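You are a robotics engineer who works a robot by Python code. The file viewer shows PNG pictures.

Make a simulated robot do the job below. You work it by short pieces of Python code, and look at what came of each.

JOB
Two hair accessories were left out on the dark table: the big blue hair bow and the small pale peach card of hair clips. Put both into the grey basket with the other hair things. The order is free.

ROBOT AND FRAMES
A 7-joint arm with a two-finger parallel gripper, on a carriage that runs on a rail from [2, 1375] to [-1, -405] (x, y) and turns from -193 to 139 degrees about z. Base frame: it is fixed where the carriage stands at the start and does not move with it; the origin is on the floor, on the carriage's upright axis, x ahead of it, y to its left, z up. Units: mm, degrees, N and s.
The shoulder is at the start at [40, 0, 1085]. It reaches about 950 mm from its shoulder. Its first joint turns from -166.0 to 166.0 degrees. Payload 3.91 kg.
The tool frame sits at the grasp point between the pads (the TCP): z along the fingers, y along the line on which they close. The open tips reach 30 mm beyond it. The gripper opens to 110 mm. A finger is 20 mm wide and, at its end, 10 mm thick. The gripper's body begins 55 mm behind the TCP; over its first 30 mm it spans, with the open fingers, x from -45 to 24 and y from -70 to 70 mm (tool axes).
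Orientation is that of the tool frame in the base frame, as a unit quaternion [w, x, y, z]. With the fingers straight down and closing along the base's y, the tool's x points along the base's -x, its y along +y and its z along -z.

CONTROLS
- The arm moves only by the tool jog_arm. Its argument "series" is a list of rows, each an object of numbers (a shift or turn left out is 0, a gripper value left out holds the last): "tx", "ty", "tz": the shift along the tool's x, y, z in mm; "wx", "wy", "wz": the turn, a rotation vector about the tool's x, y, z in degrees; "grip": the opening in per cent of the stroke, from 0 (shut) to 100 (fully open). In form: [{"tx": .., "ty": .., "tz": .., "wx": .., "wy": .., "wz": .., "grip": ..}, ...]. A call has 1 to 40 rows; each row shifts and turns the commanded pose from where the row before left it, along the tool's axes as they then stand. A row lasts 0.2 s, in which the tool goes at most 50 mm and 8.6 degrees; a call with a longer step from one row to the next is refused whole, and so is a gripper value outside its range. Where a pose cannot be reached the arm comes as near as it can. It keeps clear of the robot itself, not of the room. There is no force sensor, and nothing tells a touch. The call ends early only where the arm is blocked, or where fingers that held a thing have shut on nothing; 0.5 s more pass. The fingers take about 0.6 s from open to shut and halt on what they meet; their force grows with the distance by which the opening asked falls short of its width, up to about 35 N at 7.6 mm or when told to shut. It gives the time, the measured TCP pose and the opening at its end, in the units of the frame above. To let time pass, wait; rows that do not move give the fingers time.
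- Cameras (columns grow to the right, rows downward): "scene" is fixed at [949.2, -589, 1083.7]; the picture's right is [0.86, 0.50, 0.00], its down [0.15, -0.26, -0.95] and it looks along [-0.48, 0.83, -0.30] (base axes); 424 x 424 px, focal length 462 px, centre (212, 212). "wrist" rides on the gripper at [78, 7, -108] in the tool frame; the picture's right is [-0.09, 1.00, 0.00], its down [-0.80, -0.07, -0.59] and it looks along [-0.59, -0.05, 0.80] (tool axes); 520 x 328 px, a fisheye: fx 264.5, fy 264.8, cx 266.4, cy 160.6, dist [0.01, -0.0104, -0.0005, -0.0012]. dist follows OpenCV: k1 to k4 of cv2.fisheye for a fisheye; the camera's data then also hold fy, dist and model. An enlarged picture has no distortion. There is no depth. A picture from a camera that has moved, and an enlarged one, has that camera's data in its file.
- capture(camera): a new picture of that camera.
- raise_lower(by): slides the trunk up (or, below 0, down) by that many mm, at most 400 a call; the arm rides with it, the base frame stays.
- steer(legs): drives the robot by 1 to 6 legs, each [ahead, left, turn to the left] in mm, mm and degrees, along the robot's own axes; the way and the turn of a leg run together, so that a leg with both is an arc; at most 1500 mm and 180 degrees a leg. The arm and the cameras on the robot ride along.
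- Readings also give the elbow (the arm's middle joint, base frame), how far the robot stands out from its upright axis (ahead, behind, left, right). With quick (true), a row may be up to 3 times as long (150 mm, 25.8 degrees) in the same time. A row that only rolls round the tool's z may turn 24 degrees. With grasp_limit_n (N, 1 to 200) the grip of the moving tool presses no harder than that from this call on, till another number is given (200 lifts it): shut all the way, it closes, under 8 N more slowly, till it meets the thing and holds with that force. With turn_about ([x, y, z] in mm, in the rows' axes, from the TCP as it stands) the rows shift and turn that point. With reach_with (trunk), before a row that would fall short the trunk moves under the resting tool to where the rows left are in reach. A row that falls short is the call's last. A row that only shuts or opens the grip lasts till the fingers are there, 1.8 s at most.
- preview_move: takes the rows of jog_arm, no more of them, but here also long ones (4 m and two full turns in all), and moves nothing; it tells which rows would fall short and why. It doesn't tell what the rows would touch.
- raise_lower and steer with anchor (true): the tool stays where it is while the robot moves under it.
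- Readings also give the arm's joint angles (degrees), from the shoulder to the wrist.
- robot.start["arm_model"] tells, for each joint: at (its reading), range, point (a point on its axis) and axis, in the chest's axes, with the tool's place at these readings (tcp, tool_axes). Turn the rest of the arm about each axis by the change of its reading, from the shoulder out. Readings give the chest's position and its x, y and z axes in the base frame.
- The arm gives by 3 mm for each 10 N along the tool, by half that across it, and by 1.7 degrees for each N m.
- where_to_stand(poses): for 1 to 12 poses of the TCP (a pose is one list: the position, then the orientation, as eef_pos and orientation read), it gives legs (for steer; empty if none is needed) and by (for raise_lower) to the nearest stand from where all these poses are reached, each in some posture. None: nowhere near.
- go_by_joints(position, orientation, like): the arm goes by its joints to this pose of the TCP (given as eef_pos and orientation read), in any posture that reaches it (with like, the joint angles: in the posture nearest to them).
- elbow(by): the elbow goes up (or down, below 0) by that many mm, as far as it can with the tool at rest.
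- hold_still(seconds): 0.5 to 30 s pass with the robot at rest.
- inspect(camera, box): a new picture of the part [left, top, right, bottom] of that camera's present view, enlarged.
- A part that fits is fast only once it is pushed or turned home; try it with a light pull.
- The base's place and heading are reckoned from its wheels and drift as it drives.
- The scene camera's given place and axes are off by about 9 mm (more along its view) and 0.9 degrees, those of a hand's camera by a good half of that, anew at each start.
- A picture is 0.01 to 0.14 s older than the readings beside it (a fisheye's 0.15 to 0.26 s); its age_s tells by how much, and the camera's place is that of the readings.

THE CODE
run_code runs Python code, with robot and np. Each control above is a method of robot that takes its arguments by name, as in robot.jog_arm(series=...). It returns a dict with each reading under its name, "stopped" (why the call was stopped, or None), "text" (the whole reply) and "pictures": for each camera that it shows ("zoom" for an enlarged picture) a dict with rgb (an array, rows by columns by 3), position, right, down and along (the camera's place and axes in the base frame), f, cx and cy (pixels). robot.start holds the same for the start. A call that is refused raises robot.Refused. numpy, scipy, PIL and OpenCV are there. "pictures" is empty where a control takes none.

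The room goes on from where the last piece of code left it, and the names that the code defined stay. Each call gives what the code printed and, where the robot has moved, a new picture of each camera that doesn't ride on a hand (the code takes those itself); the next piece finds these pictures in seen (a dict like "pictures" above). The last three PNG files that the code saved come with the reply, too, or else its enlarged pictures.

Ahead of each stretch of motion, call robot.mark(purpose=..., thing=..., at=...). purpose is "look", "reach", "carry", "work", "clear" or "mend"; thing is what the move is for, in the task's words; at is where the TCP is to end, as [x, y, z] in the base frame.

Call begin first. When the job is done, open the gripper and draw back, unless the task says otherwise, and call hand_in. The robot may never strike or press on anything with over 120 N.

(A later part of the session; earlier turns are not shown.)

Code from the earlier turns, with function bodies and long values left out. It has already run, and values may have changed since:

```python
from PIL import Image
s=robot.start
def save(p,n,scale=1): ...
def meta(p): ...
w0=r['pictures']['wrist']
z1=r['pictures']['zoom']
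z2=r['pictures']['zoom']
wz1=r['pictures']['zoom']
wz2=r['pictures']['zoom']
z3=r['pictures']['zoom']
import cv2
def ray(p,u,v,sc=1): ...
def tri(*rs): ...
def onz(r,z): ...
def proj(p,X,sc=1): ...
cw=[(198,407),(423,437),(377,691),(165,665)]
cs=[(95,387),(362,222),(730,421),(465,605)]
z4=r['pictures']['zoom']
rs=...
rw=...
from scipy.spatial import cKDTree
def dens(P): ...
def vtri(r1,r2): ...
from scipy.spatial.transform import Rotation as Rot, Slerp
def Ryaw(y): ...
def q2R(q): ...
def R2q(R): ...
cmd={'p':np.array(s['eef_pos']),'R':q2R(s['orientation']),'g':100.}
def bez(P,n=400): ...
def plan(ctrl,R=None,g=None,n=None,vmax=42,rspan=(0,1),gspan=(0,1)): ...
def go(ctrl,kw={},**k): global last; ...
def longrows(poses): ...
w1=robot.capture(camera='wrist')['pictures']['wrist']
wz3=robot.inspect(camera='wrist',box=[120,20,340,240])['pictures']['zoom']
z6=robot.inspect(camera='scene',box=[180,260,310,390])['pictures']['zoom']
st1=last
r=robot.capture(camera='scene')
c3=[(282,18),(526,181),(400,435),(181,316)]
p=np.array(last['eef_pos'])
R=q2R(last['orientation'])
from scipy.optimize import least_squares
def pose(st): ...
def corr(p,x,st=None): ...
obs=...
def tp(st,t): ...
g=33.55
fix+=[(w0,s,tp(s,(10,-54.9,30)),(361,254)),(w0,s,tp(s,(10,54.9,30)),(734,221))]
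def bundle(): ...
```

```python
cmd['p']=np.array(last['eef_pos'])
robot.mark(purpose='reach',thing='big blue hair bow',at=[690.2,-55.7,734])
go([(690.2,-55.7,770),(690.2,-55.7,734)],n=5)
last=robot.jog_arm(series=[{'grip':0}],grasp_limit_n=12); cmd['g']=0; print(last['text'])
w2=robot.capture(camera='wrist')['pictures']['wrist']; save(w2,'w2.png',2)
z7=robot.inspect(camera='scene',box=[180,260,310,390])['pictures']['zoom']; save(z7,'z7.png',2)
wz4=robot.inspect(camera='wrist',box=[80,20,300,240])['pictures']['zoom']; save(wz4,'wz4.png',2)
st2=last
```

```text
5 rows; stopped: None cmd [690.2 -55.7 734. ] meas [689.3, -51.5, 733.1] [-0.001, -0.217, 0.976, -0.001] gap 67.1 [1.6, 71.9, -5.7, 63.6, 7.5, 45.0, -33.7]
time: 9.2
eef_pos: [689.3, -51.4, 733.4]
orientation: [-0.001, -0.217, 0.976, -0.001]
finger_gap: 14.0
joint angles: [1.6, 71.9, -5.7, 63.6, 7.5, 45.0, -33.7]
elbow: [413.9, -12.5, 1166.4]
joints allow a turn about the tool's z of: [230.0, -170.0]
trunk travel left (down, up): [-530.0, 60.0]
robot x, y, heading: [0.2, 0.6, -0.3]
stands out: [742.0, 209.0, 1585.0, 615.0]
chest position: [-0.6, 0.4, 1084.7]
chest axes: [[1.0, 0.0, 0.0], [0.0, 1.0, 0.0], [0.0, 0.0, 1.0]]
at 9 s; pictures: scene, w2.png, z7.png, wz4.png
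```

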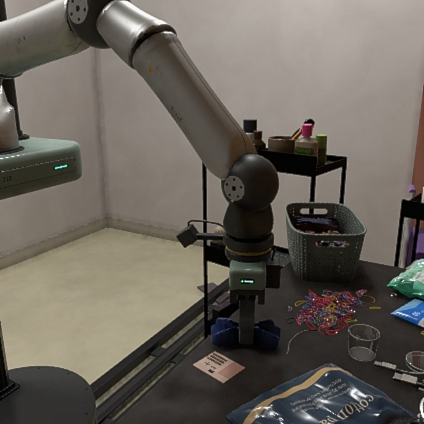

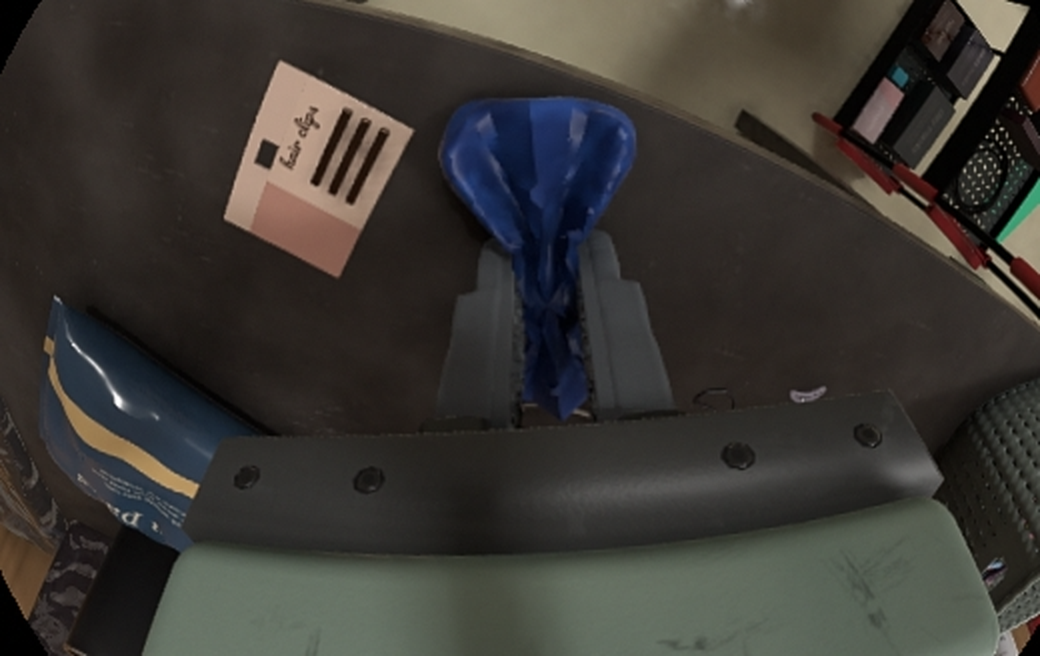

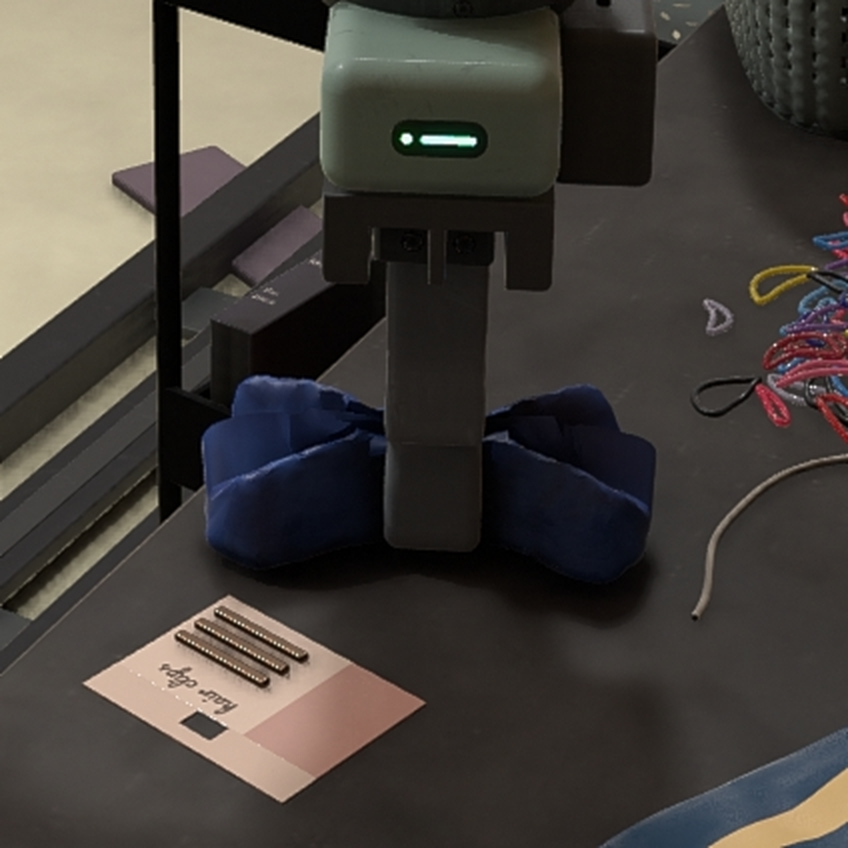

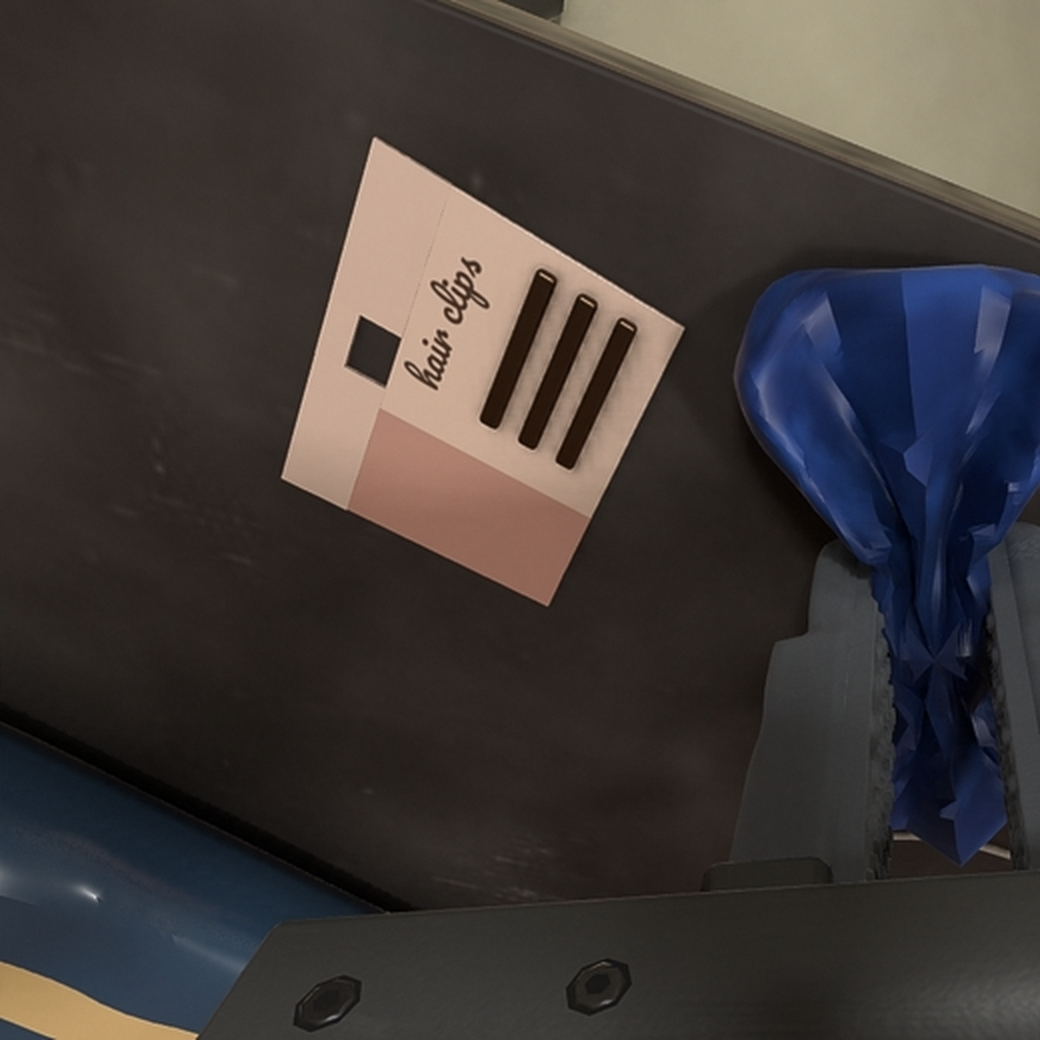

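```python
cmd['p']=np.array([691.1,-52.5,733.4])
c4=[(375,137),(685,327),(549,606),(281,478)]
for i in range(4): obs.append((wz4,st2,f'c{i}',c4[i],2))
fix+=[(z7,None,tp(st2,(10,-17,30)),(384,547)),(z7,None,tp(st2,(-10,-17,30)),(479,552))]
xc,P=bundle()
for z in range(792,802,2):
    A=np.array([onz(ray(corr(z2,xc),*a,2),z) for a in rs]);B=np.array([onz(ray(corr(wz2,xc,s),*a,2),z) for a in rw])
    print(z,cKDTree(dens(B)).query(A)[0].mean(),cv2.minAreaRect(A[:,:2].astype('f4')),cv2.minAreaRect(B[:,:2].astype('f4')))
print(A)
print(bez([cmd['p'],(691,-52,880),(692,60,900),(692,283,900),(692,283,855)],15))
```

```text
[-0.83 -4.99  4.48 -0.14  0.16  0.35  1.36 -5.37 -0.72  0.05  0.42  0.19] cost 20.37941509764102
[0.34 0.54 0.77 0.25 0.45 0.85 0.27 0.17 0.45 0.35 0.14 0.27 0.56 0.05
 0.56 0.39 0.21 0.55 0.07 0.07 0.16 0.16 0.37 0.41 0.53 0.34 1.57 1.92
 1.66 1.36 0.86 1.18 0.82 0.66 0.41 3.19 2.12 0.76 0.56]
bow [690.1 -55.8 726.6] [0.9 0.9 1.4]
c0 [ 653.8 -142.8  699.6] [0.5 0.6 0.9]
c1 [ 663.9 -100.5  699.8] [0.5 0.5 0.9]
c2 [ 717.9 -113.2  699.7] [0.6 0.5 0.8]
c3 [ 707.9 -155.6  699.8] [0.6 0.6 0.8]
olive [708.1 316.7 758.2] [1.7 2.7 2.2]
purple [736.6 235.  767.6] [1.5 2.1 1.9]
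str [754.9 -58.1 700.4] [1.  0.9 1.4]
792 6.555724126206758 ((687.013916015625, 299.7662048339844), (141.8194580078125, 219.38723754882812), 27.774490356445312) ((694.5204467773438, 290.50946044921875), (143.52734375, 220.9178924560547), 26.930374145507812)
794 3.946665942683305 ((688.8255004882812, 293.6204528808594), (140.84474182128906, 217.87928771972656), 27.774473190307617) ((693.3065185546875, 288.5478515625), (142.82191467285156, 219.83209228515625), 26.930400848388672)
796 1.9640753864172704 ((690.6369018554688, 287.47467041015625), (139.86993408203125, 216.3713836669922), 27.774473190307617) ((692.0925903320312, 286.58636474609375), (142.1165008544922, 218.74632263183594), 26.93039321899414)
798 2.6070336120972852 ((692.4483642578125, 281.32891845703125), (138.8951416015625, 214.8634490966797), 27.774511337280273) ((690.8786010742188, 284.624755859375), (141.41107177734375, 217.66049194335938), 26.93043327331543)
800 5.246735892695337 ((694.2598266601562, 275.1831359863281), (137.92031860351562, 213.3555145263672), 27.77450942993164) ((689.6646118164062, 282.66314697265625), (140.70556640625, 216.57469177246094), 26.9304141998291)
[[605.5 303.7 800. ]
 [600.5 332.1 800. ]
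 [611.8 350.1 800. ]
 [641.4 367.9 800. ]
 [676.1 379.5 800. ]
 [699.9 383.8 800. ]
 [723.1 365.7 800. ]
 [755.  307.9 800. ]
 [779.4 261.5 800. ]
 [788.3 236.1 800. ]
 [787.3 216.3 800. ]
 [773.8 200.1 800. ]
 [743.8 180.7 800. ]
 [712.1 167.  800. ]
 [691.4 165.7 800. ]
 [672.  177.9 800. ]
 [647.2 216.5 800. ]
 [624.1 261.7 800. ]]
[[691.1 -52.5 733.4]
 [691.1 -49.  771.6]
 [691.2 -38.7 802.9]
 [691.2 -22.1 828.1]
 [691.3   0.4 848. ]
 [691.5  28.  863.2]
 [691.6  59.8 874.3]
 [691.7  94.7 881.8]
 [691.8 131.2 886. ]
 [691.9 167.8 887.3]
 [691.9 202.7 885.8]
 [692.  234.  881.9]
 [692.  259.5 875.4]
 [692.  276.7 866.5]
 [692.  283.  855. ]]
at 9 s; pictures: none, as the robot has not moved
```

```python
robot.mark(purpose='carry',thing='big blue hair bow',at=[691,287,795])
go([(691,-52,880),(692,60,890),(691,287,895),(691,287,850)],R=Ryaw(27.3))
st3=last
w3=robot.capture(camera='wrist')['pictures']['wrist']; save(w3,'w3.png',2)
wz5=robot.inspect(camera='wrist',box=[110,0,430,230])['pictures']['zoom']; save(wz5,'wz5.png',2)
z8=robot.inspect(camera='scene',box=[265,150,395,280])['pictures']['zoom']; save(z8,'z8.png',2)
```

```text
16 rows; stopped: None cmd [691. 287. 850.] meas [691.2, 285.6, 850.0] [-0.001, -0.237, 0.971, 0.001] gap 12.2 [-26.1, 70.4, -6.4, 45.5, 6.8, 64.4, -6.4]
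at 13 s; pictures: scene, w3.png, wz5.png, z8.png
```

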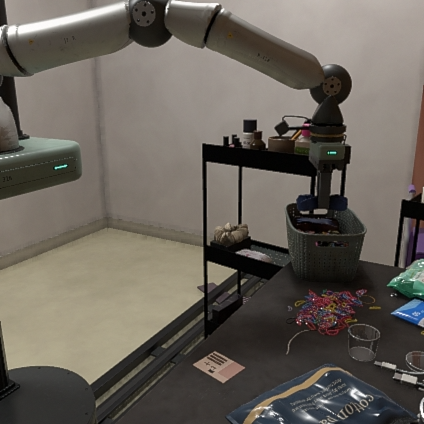

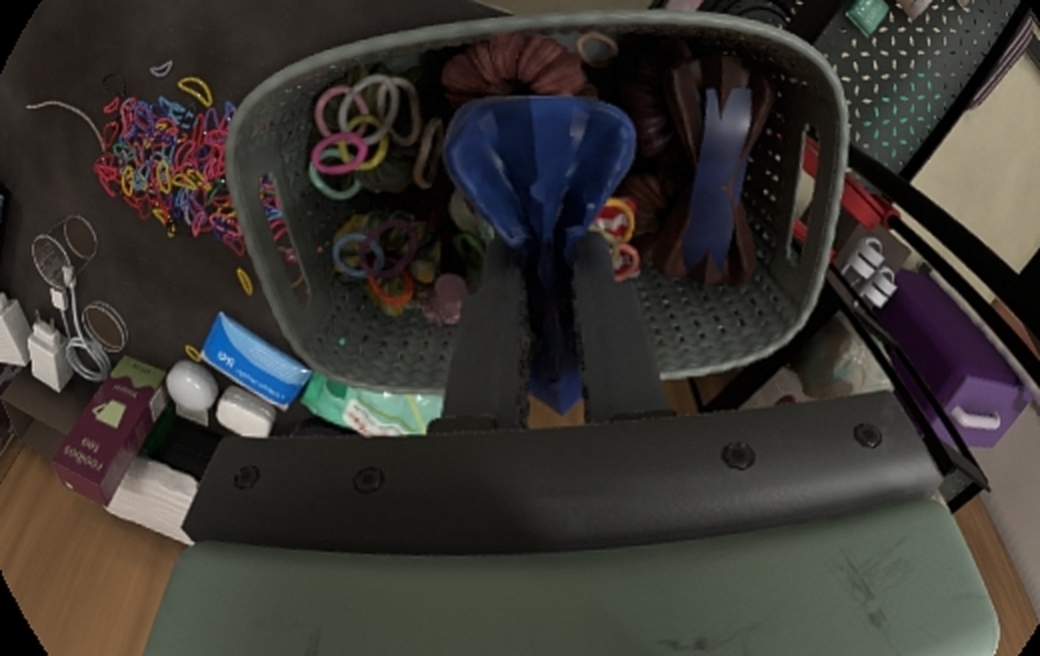

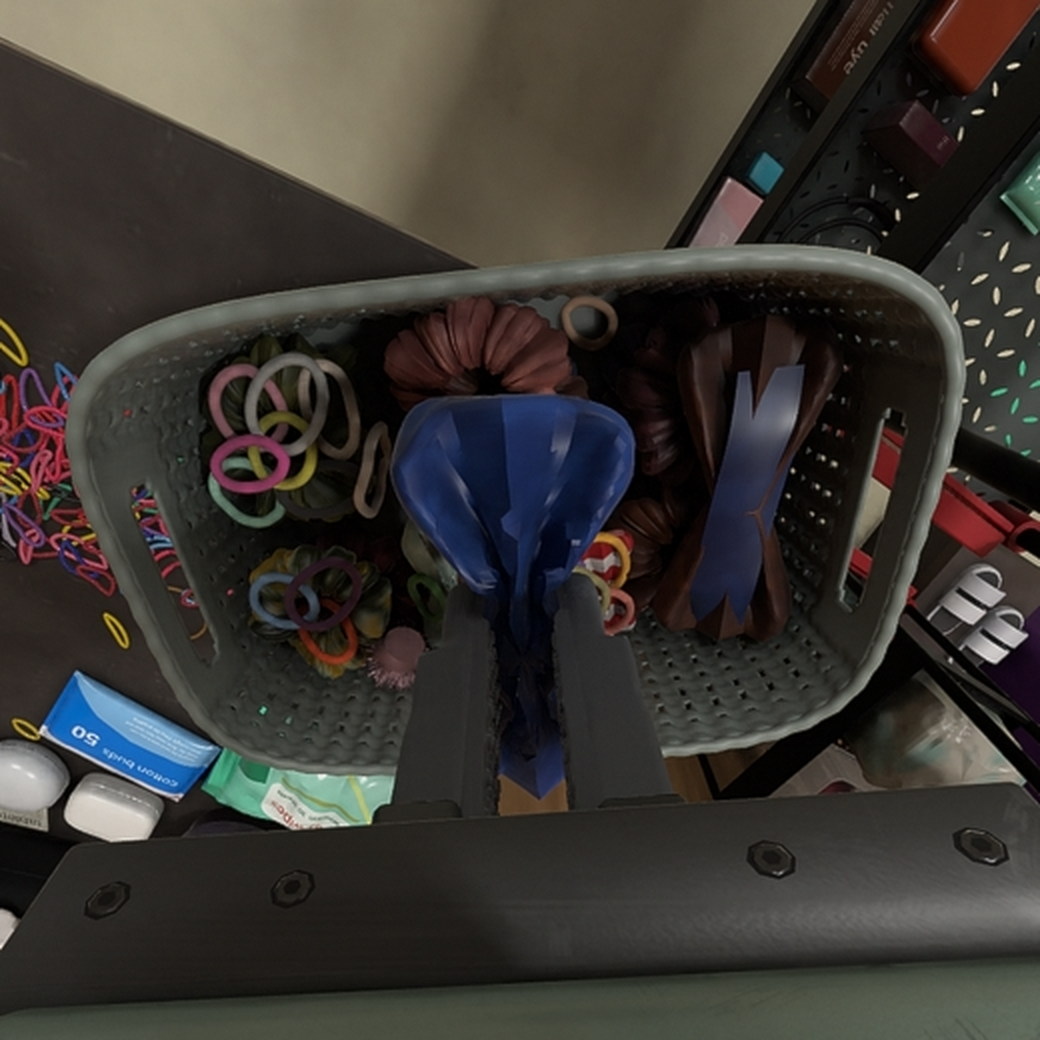

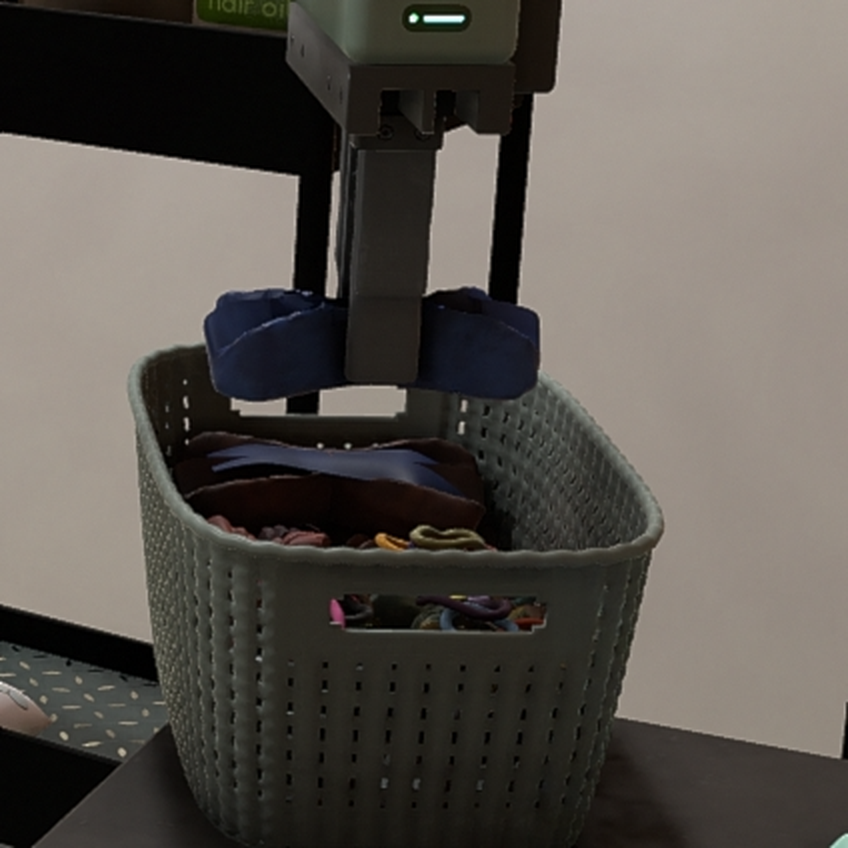

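```python
W5=corr(wz5,xc,st3);W2=corr(wz2,xc,s);Z2=corr(z2,xc)
print('magenta',tri(ray(W5,250,464,2),ray(W2,185,617,2)))
print('purple',tri(ray(W5,323,592,2),ray(W2,222,680,2),ray(Z2,503,442,2)))
print('blue',tri(ray(W5,283,601,2),ray(W2,188,696,2)))
print('pompom',tri(ray(W5,402,650,2),ray(W2,260,700,2)))
print('orange',tri(ray(W5,605,558,2),ray(W2,427,567,2)))
for z in (750,755,760,765,770,775):
    print(z,onz(ray(Z2,235,349,2),z),onz(ray(Z2,330,366,2),z),onz(ray(W5,480,330,2),z),onz(ray(W5,485,385,2),z),onz(ray(W2,335,520,2),z))
r5=[(78,420),(110,360),(250,310),(500,277),(780,255),(900,275),(950,350),(930,520),(870,690),(780,735),(300,770),(200,720),(110,570)]
A=np.array([onz(ray(W5,*a,2),796.5) for a in r5]);print(cv2.minAreaRect(A[:,:2].astype('f4')))
```

```text
magenta (array([700.8, 206.4, 769.1]), [0.22415014607828937, 0.22415014607818273])
purple (array([736.1, 234.8, 767.4]), [1.1044070949106106, 0.7193043245149637, 0.43115251929451137])
blue (array([744.4, 222.8, 766.5]), [0.5856090942844884, 0.5856090942846145])
pompom (array([756.1, 265.8, 756.3]), [1.3336601694867296, 1.3336601694868502])
orange (array([695.2, 319.7, 752. ]), [0.18354467611539513, 0.18354467611544603])
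750 [630.5 319.7 750. ] [660.9 319.  750. ] [647.3 255.7 750. ] [660.1 262.1 750. ] [668.9 271.  750. ]
755 [635.3 306.  755. ] [665.3 305.2 755. ] [646.6 255.6 755. ] [659.1 261.9 755. ] [666.4 266.8 755. ]
760 [640.1 292.3 760. ] [669.6 291.5 760. ] [646.  255.5 760. ] [658.1 261.6 760. ] [663.9 262.6 760. ]
765 [644.9 278.5 765. ] [674.  277.8 765. ] [645.3 255.4 765. ] [657.2 261.3 765. ] [661.5 258.3 765. ]
770 [649.7 264.8 770. ] [678.3 264.1 770. ] [644.7 255.3 770. ] [656.2 261.1 770. ] [659.  254.1 770. ]
775 [654.5 251.1 775. ] [682.7 250.4 775. ] [644.  255.2 775. ] [655.3 260.8 775. ] [656.5 249.9 775. ]
((691.3624877929688, 283.27032470703125), (133.8392791748047, 216.163330078125), 27.487037658691406)
at 13 s; pictures: none, as the robot has not moved
```

```python
robot.mark(purpose='carry',thing='big blue hair bow',at=[685,299,794])
go([(685,299,830),(685,299,794)],n=5)
save(robot.capture(camera='wrist')['pictures']['wrist'],'w4.png',2)
save(robot.inspect(camera='scene',box=[265,180,385,300])['pictures']['zoom'],'z9.png',2)
```

```text
5 rows; stopped: None cmd [685. 299. 794.] meas [685.1, 298.9, 794.2] [0.0, -0.237, 0.971, 0.001] gap 12.2 [-27.0, 75.9, -6.0, 43.6, 6.8, 60.9, -5.1]
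at 15 s; pictures: scene, w4.png, z9.png
```

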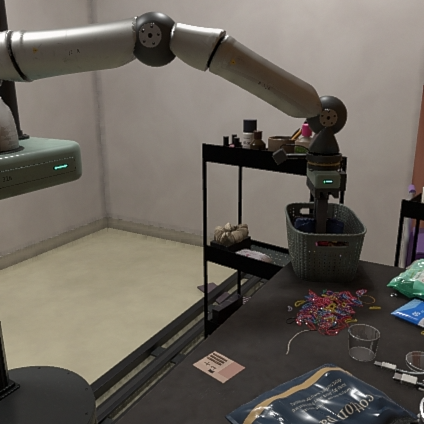

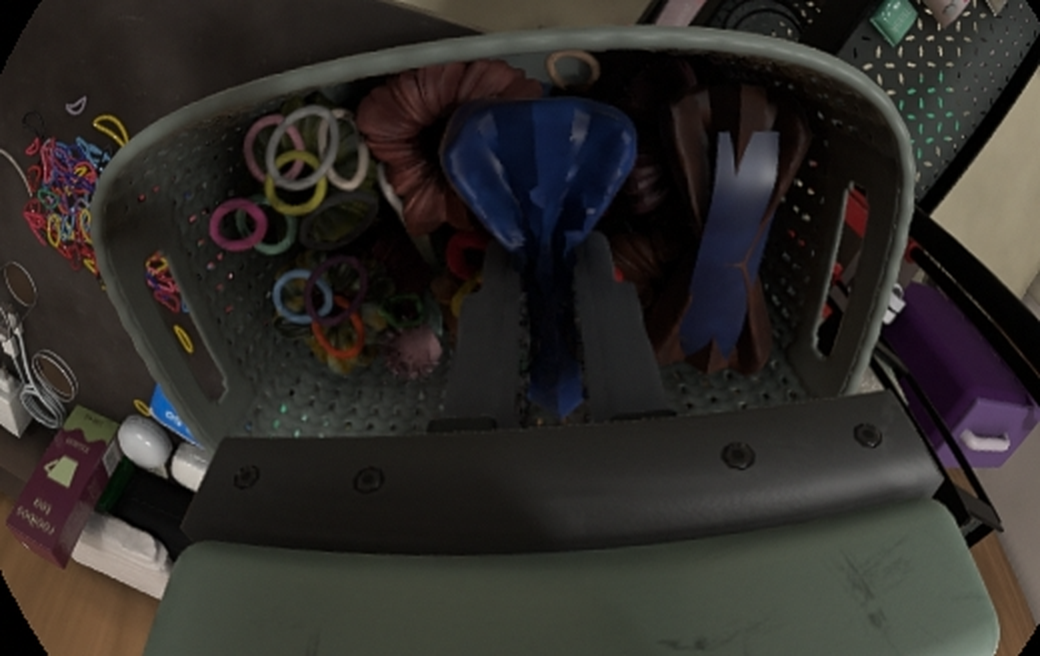

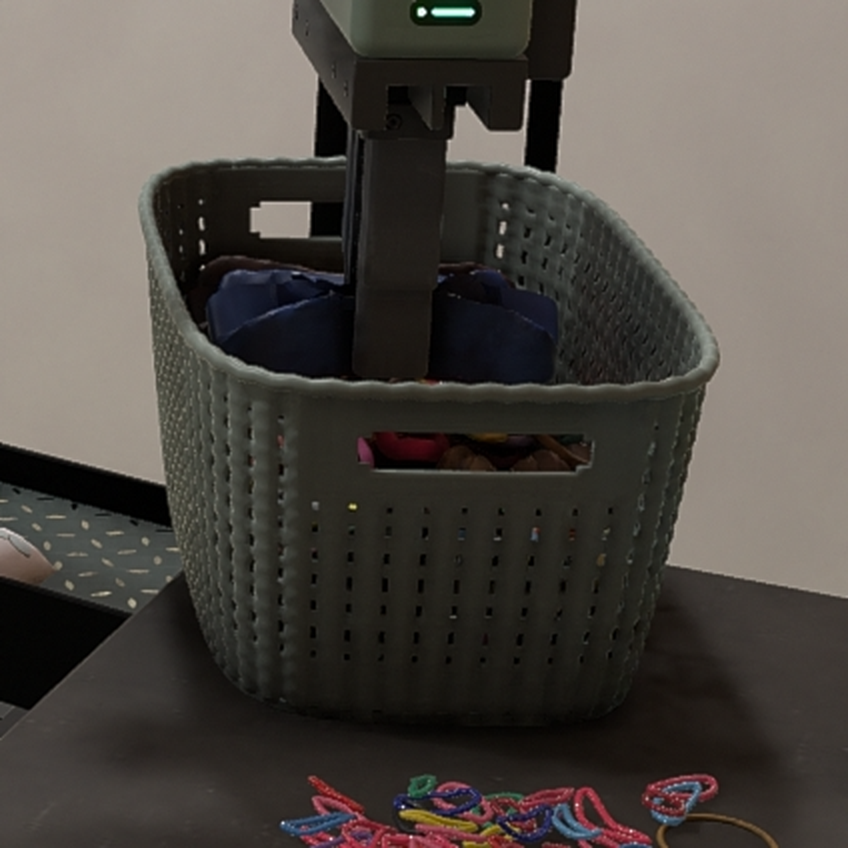

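```python
robot.mark(purpose='clear',thing='big blue hair bow',at=[685,299,850])
rows,end=plan([(685,299,850)],n=4)
rows=[{'grip':30},{'grip':50},{'grip':50}]+rows
last=robot.jog_arm(series=rows); cmd.update(end); cmd['g']=50; print(last['stopped'],last['eef_pos'],last['finger_gap'])
st4=last
wz6=robot.inspect(camera='wrist',box=[110,0,430,230])['pictures']['zoom']; save(wz6,'wz6.png',2)
z10=robot.inspect(camera='scene',box=[265,180,385,300])['pictures']['zoom']; save(z10,'z10.png',2)
```

```text
None [684.2, 299.8, 851.8] 55.1
at 17 s; pictures: scene, wz6.png, z10.png
```

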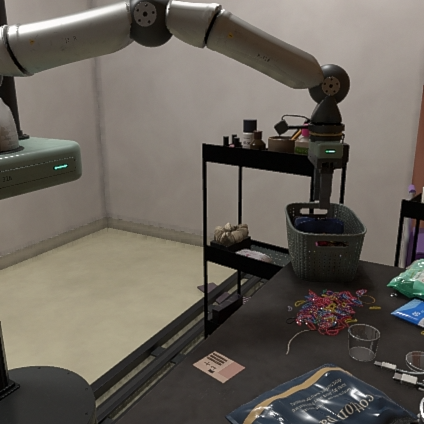

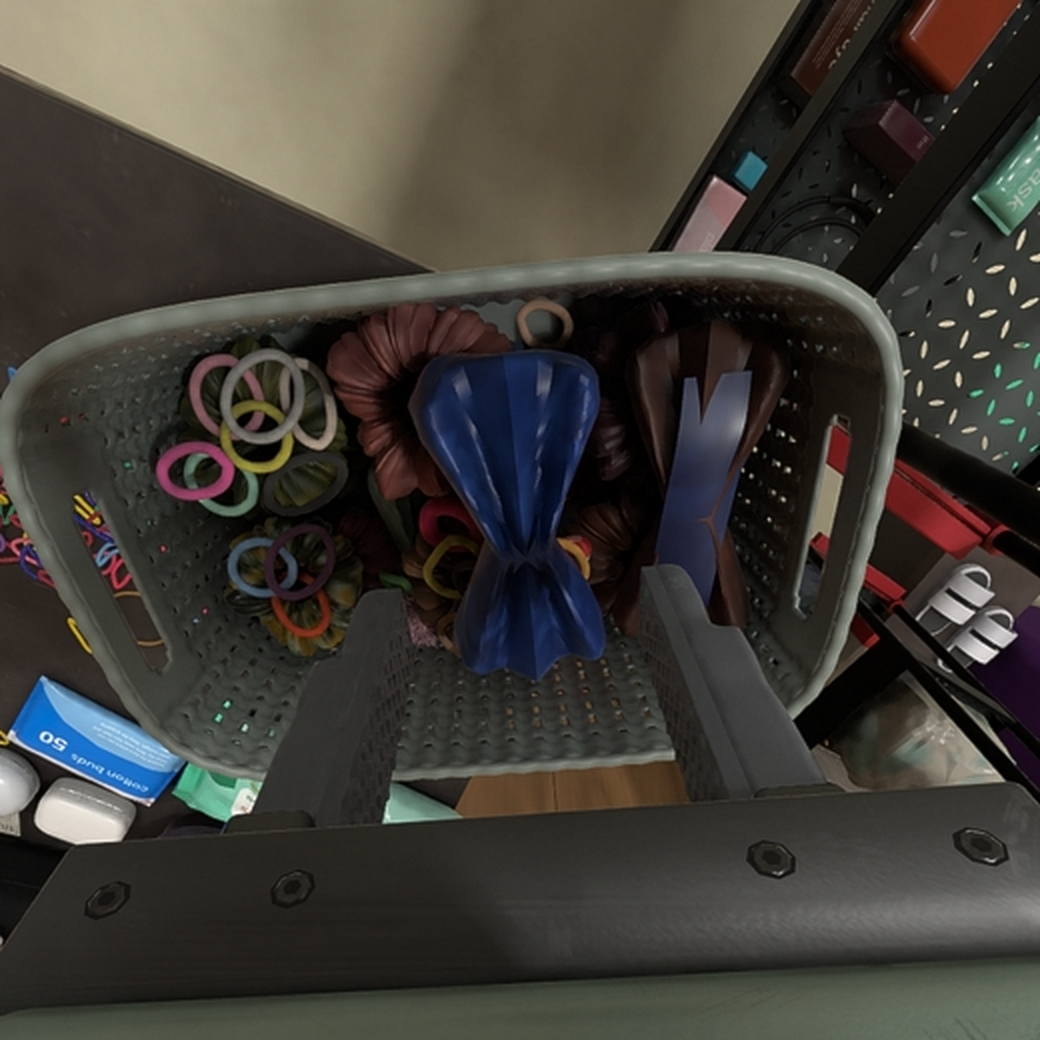

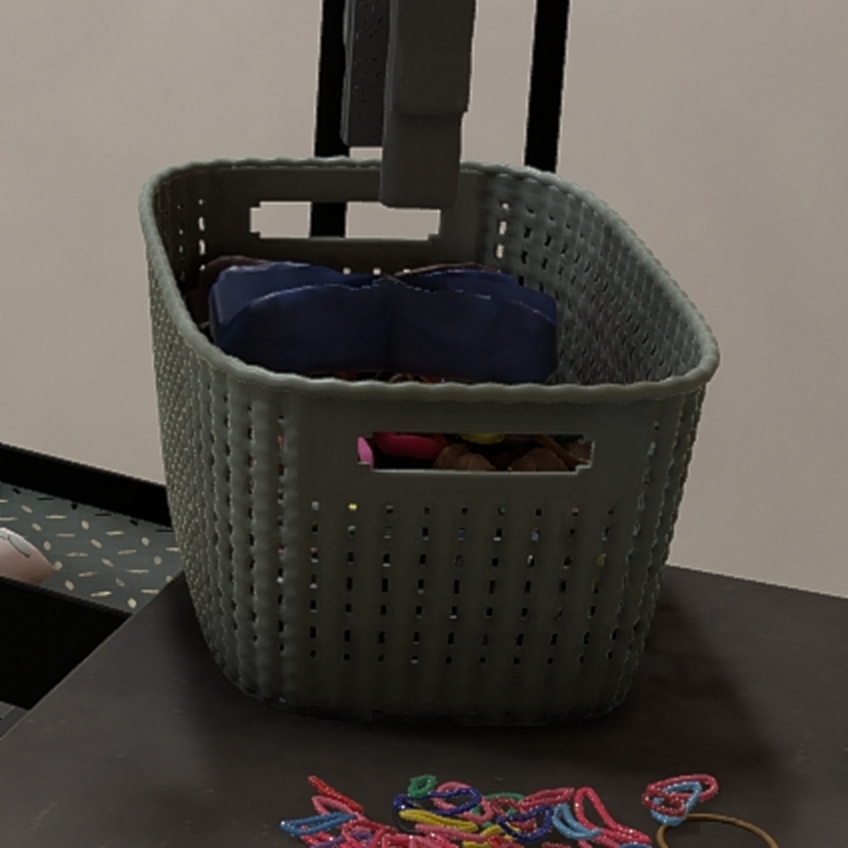

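```python
ctrl=[(685,130,885),(683.5,-127.4,880),(683.5,-127.4,820),(683.5,-127.4,745)]
b=bez([cmd['p']]+ctrl); print('lowest over basket',b[b[:,1]>100][:,2].min())
robot.mark(purpose='reach',thing='peach card of hair clips',at=[683.5,-127.4,729])
go(ctrl,R=Ryaw(-13.3),rspan=(0.05,0.85))
st5=last
wz7=robot.inspect(camera='wrist',box=[190,30,360,200])['pictures']['zoom']; save(wz7,'wz7.png',2)
z11=robot.inspect(camera='scene',box=[180,315,260,395])['pictures']['zoom']; save(z11,'z11.png',2)
```

```text
lowest over basket 850.0
18 rows; stopped: None cmd [ 683.5 -127.4  745. ] meas [681.0, -128.9, 746.0] [-0.001, 0.116, 0.993, 0.0] gap 55.1 [4.1, 71.3, -13.8, 63.9, 18.1, 46.8, -7.9]
at 21 s; pictures: scene, wz7.png, z11.png
```

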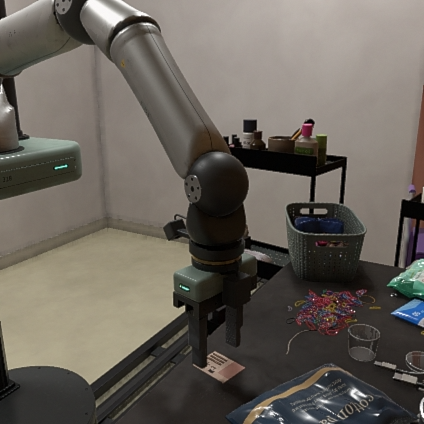

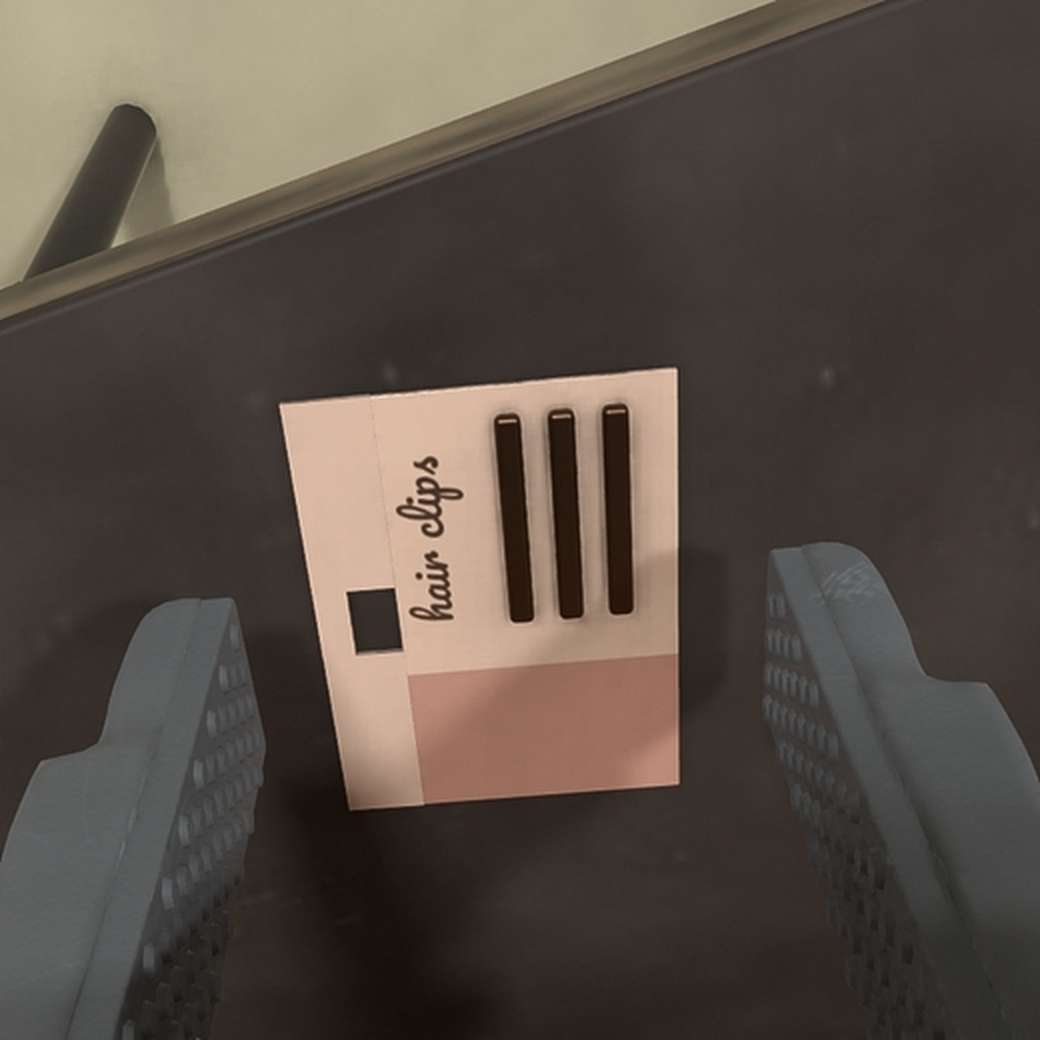

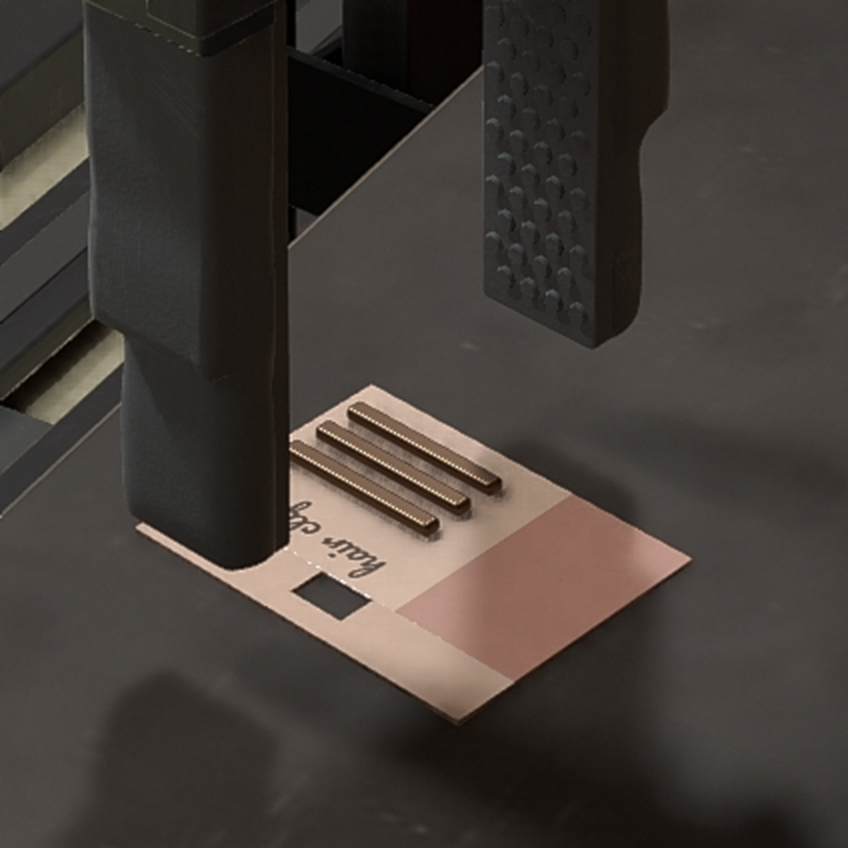

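```python
c5=[(280,405),(677,369),(679,784),(350,810)]
for i in range(4): obs.append((wz7,st5,f'c{i}',c5[i],2))
g=27.55
fix+=[(z11,None,tp(st5,(10,g,30)),(484,292)),(z11,None,tp(st5,(-10,g,30)),(593,349)),(z11,None,tp(st5,(-10,-g,30)),(290,545))]
xc,P=bundle()
W7=corr(wz7,xc,st5);Z11=corr(z11,xc);p,R=pose(st5)
for n,a,b in [('c0',c5[0],(136,526)),('c1',c5[1],(371,385)),('c2',c5[2],(692,559)),('c3',c5[3],(460,721)),('tipR+',(771,549),(484,292)),('tipR-',(763,712),(593,349)),('tipL-',(266,747),(290,545))]:
    X,e=tri(ray(W7,*a,2),ray(Z11,*b,2)); print(n,X,R.T@(X-p),round(e[0],2))
```

```text
[-0.42 -4.36  3.44 -0.09  0.25  0.59  0.47 -7.67 -0.94  0.02  0.52  0.01] cost 35.36654993435991
[0.28 0.41 0.83 0.24 0.5  0.88 0.21 0.33 0.39 0.26 0.32 0.73 0.33 0.23
 0.38 0.18 0.02 0.18 0.06 0.06 0.28 0.28 0.51 0.96 1.15 0.65 0.72 1.39
 1.81 1.51 1.14 2.05 2.36 1.97 0.29 0.7  1.25 0.57 0.29 3.76 1.76 1.83
 1.44 2.11 1.67 0.57]
bow [689.9 -56.1 725.8] [0.8 0.9 1.4]
c0 [ 653.  -143.6  698.9] [0.5 0.5 0.8]
c1 [ 663.4 -101.1  698.9] [0.4 0.4 0.8]
c2 [ 717.5 -114.2  698.8] [0.5 0.4 0.7]
c3 [ 707.3 -156.7  699. ] [0.5 0.5 0.7]
olive [709.2 316.6 757.5] [1.6 2.6 2.2]
purple [737.5 234.7 766.8] [1.5 2.1 1.8]
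str [754.8 -58.8 699.6] [0.9 0.9 1.3]
c0 [ 652.7 -143.8  699.5] [ 24.  -21.1  46.5] 0.13
c1 [ 663.2 -101.9  699.3] [23.5 22.2 46.8] 0.35
c2 [ 717.1 -114.6  698.7] [-31.9  22.3  47.2] 0.73
c3 [ 706.8 -156.8  698.8] [-31.6 -21.2  47.2] 0.57
tipR+ [678.3 -97.8 716.1] [ 9.7 29.6 29.9] 0.29
tipR- [ 697.3 -102.8  716.5] [-9.9 29.1 29.5] 0.19
tipL- [ 683.8 -157.2  715.9] [ -9.3 -26.8  30.1] 0.12
at 21 s; pictures: none, as the robot has not moved
```

```python
robot.mark(purpose='reach',thing='peach card of hair clips',at=[683.5,-128,727.5])
go([(683.5,-128,727.0)],n=4)
st6=last
wz8=robot.inspect(camera='wrist',box=[190,30,360,200])['pictures']['zoom']; save(wz8,'wz8.png',2)
z12=robot.inspect(camera='scene',box=[180,315,260,395])['pictures']['zoom']; save(z12,'z12.png',2)
```

```text
4 rows; stopped: None cmd [ 683.5 -128.   727. ] meas [681.8, -127.6, 730.3] [-0.001, 0.116, 0.993, 0.0] gap 55.1 [4.2, 73.3, -13.5, 62.6, 18.1, 46.0, -7.7]
at 22 s; pictures: scene, wz8.png, z12.png
```

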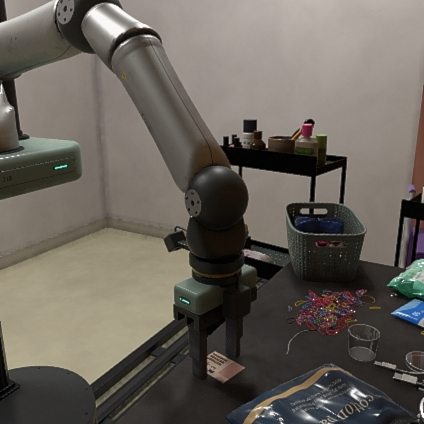

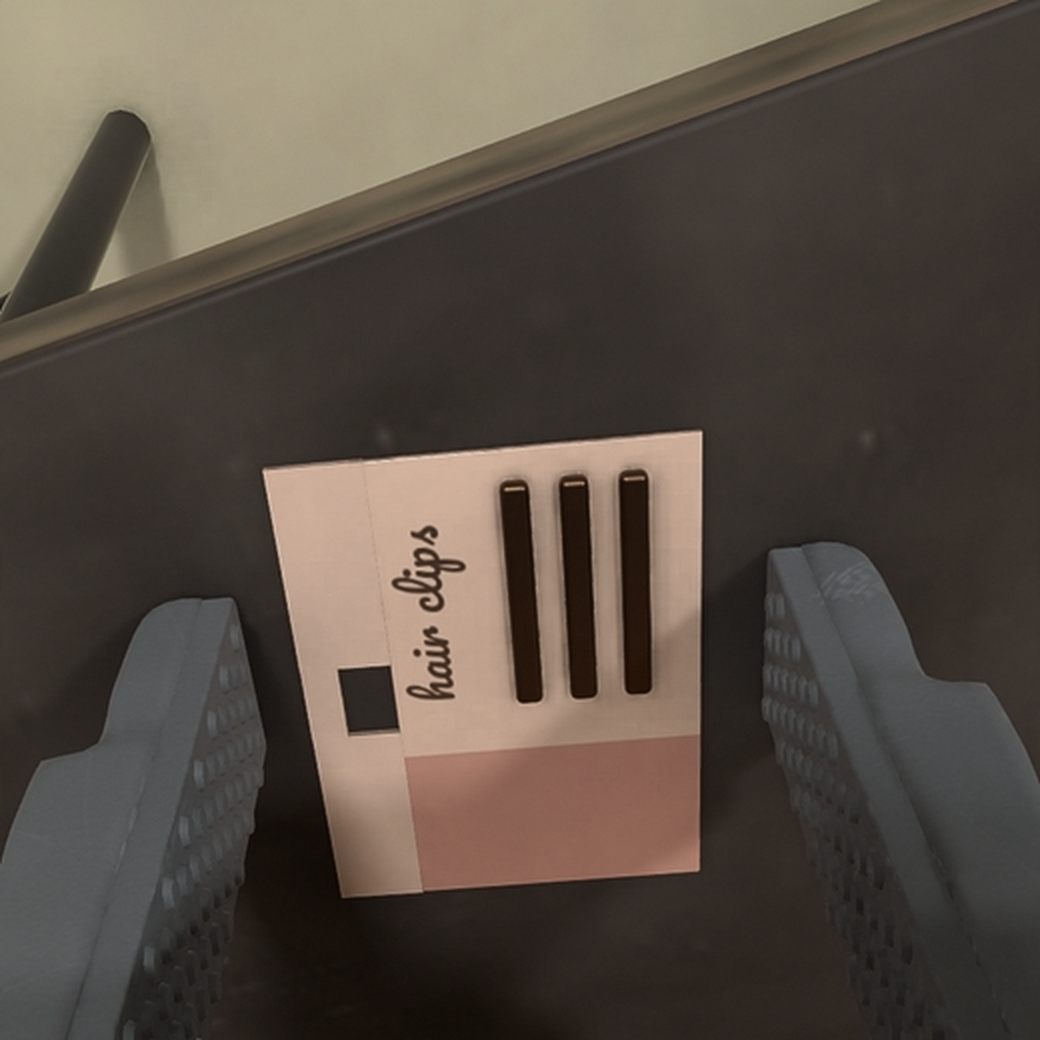

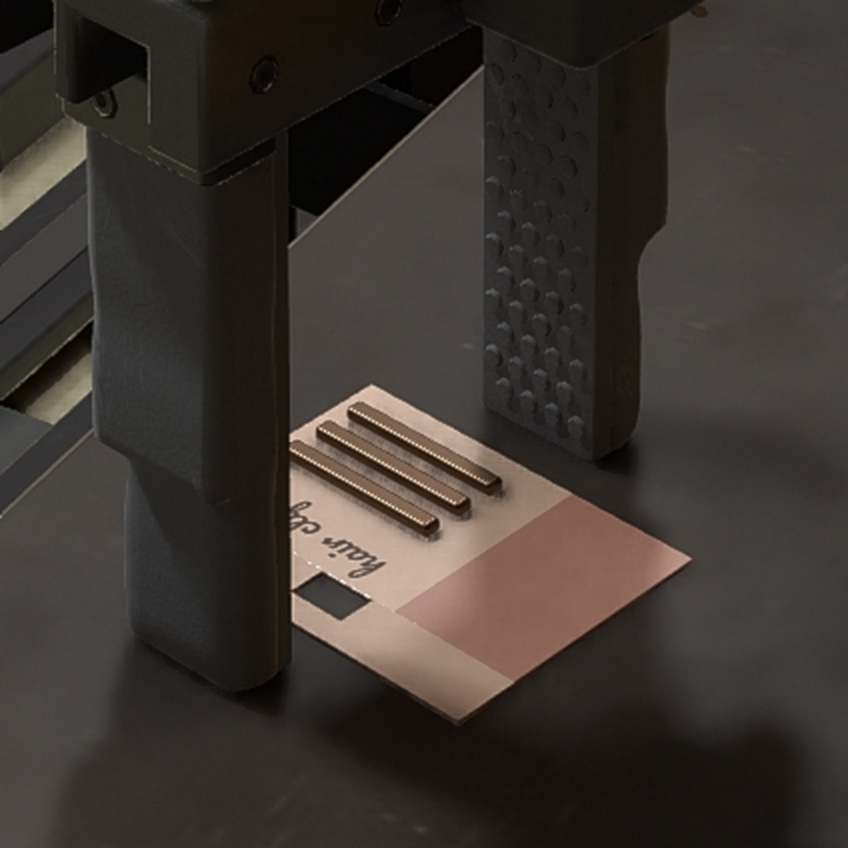

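```python
def avg(cam,box,n=6):
    ps=[robot.inspect(camera=cam,box=box)['pictures']['zoom'] for _ in range(n)]
    q=dict(ps[0]); q['rgb']=np.mean([p['rgb'] for p in ps],0); return q
A=avg('scene',[180,315,260,395]); B=avg('wrist',[190,30,360,200])
c6=[(263,470),(702,432),(699,871),(342,897)]; cz=[(136,526),(371,385),(692,559),(460,721)]
W8=corr(wz8,xc,st6);p,R=pose(st6)
for n,a,b in [('c0',c6[0],cz[0]),('c1',c6[1],cz[1]),('c2',c6[2],cz[2]),('c3',c6[3],cz[3]),('tipR+',(771,549),(484,404)),('tipR-',(763,712),(592,462)),('tipL-',(266,747),(291,665))]:
    X,e=tri(ray(W8,*a,2),ray(Z11,*b,2)); print(n,X,R.T@(X-p),round(e[0],2))
k=6; dst=np.float32([(40,40),(83.5,40),(83.5,95.5),(40,95.5)])*k
outs=[]
for im,c in((A,cz),(B,c6)):
    H=cv2.getPerspectiveTransform((np.float32(c)+.5)/2-.5,dst)
    o=cv2.warpPerspective(im['rgb'].mean(2).astype('f4'),H,(130*k,125*k),flags=cv2.INTER_CUBIC)
    outs.append(np.clip((o-15)*3.2,0,255).astype('u1'))
Image.fromarray(np.hstack(outs)).save('rect.png')
for im,n in((A,'A.png'),(B,'B.png')):
    save({'rgb':np.clip((im['rgb']-10)*2.8,0,255).astype('u1')},n,2)
```

```text
c0 [ 653.4 -143.5  699.7] [ 23.9 -22.1  30.6] 0.59
c1 [ 663.8 -101.   699.5] [23.6 21.7 30.9] 0.68
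c2 [ 718.  -114.1  699.5] [-32.2  21.5  30.7] 0.51
c3 [ 707.8 -156.7  699.5] [-32.1 -22.3  30.7] 0.43
tipR+ [678.8 -97.1 699.1] [ 9.9 29.  31.2] 0.55
tipR- [ 697.7 -102.1  699.8] [-9.7 28.5 30.5] 0.68
tipL- [ 684.5 -156.9  699. ] [ -9.4 -27.9  31.3] 0.63
at 22 s; pictures: rect.png, A.png, B.png
```

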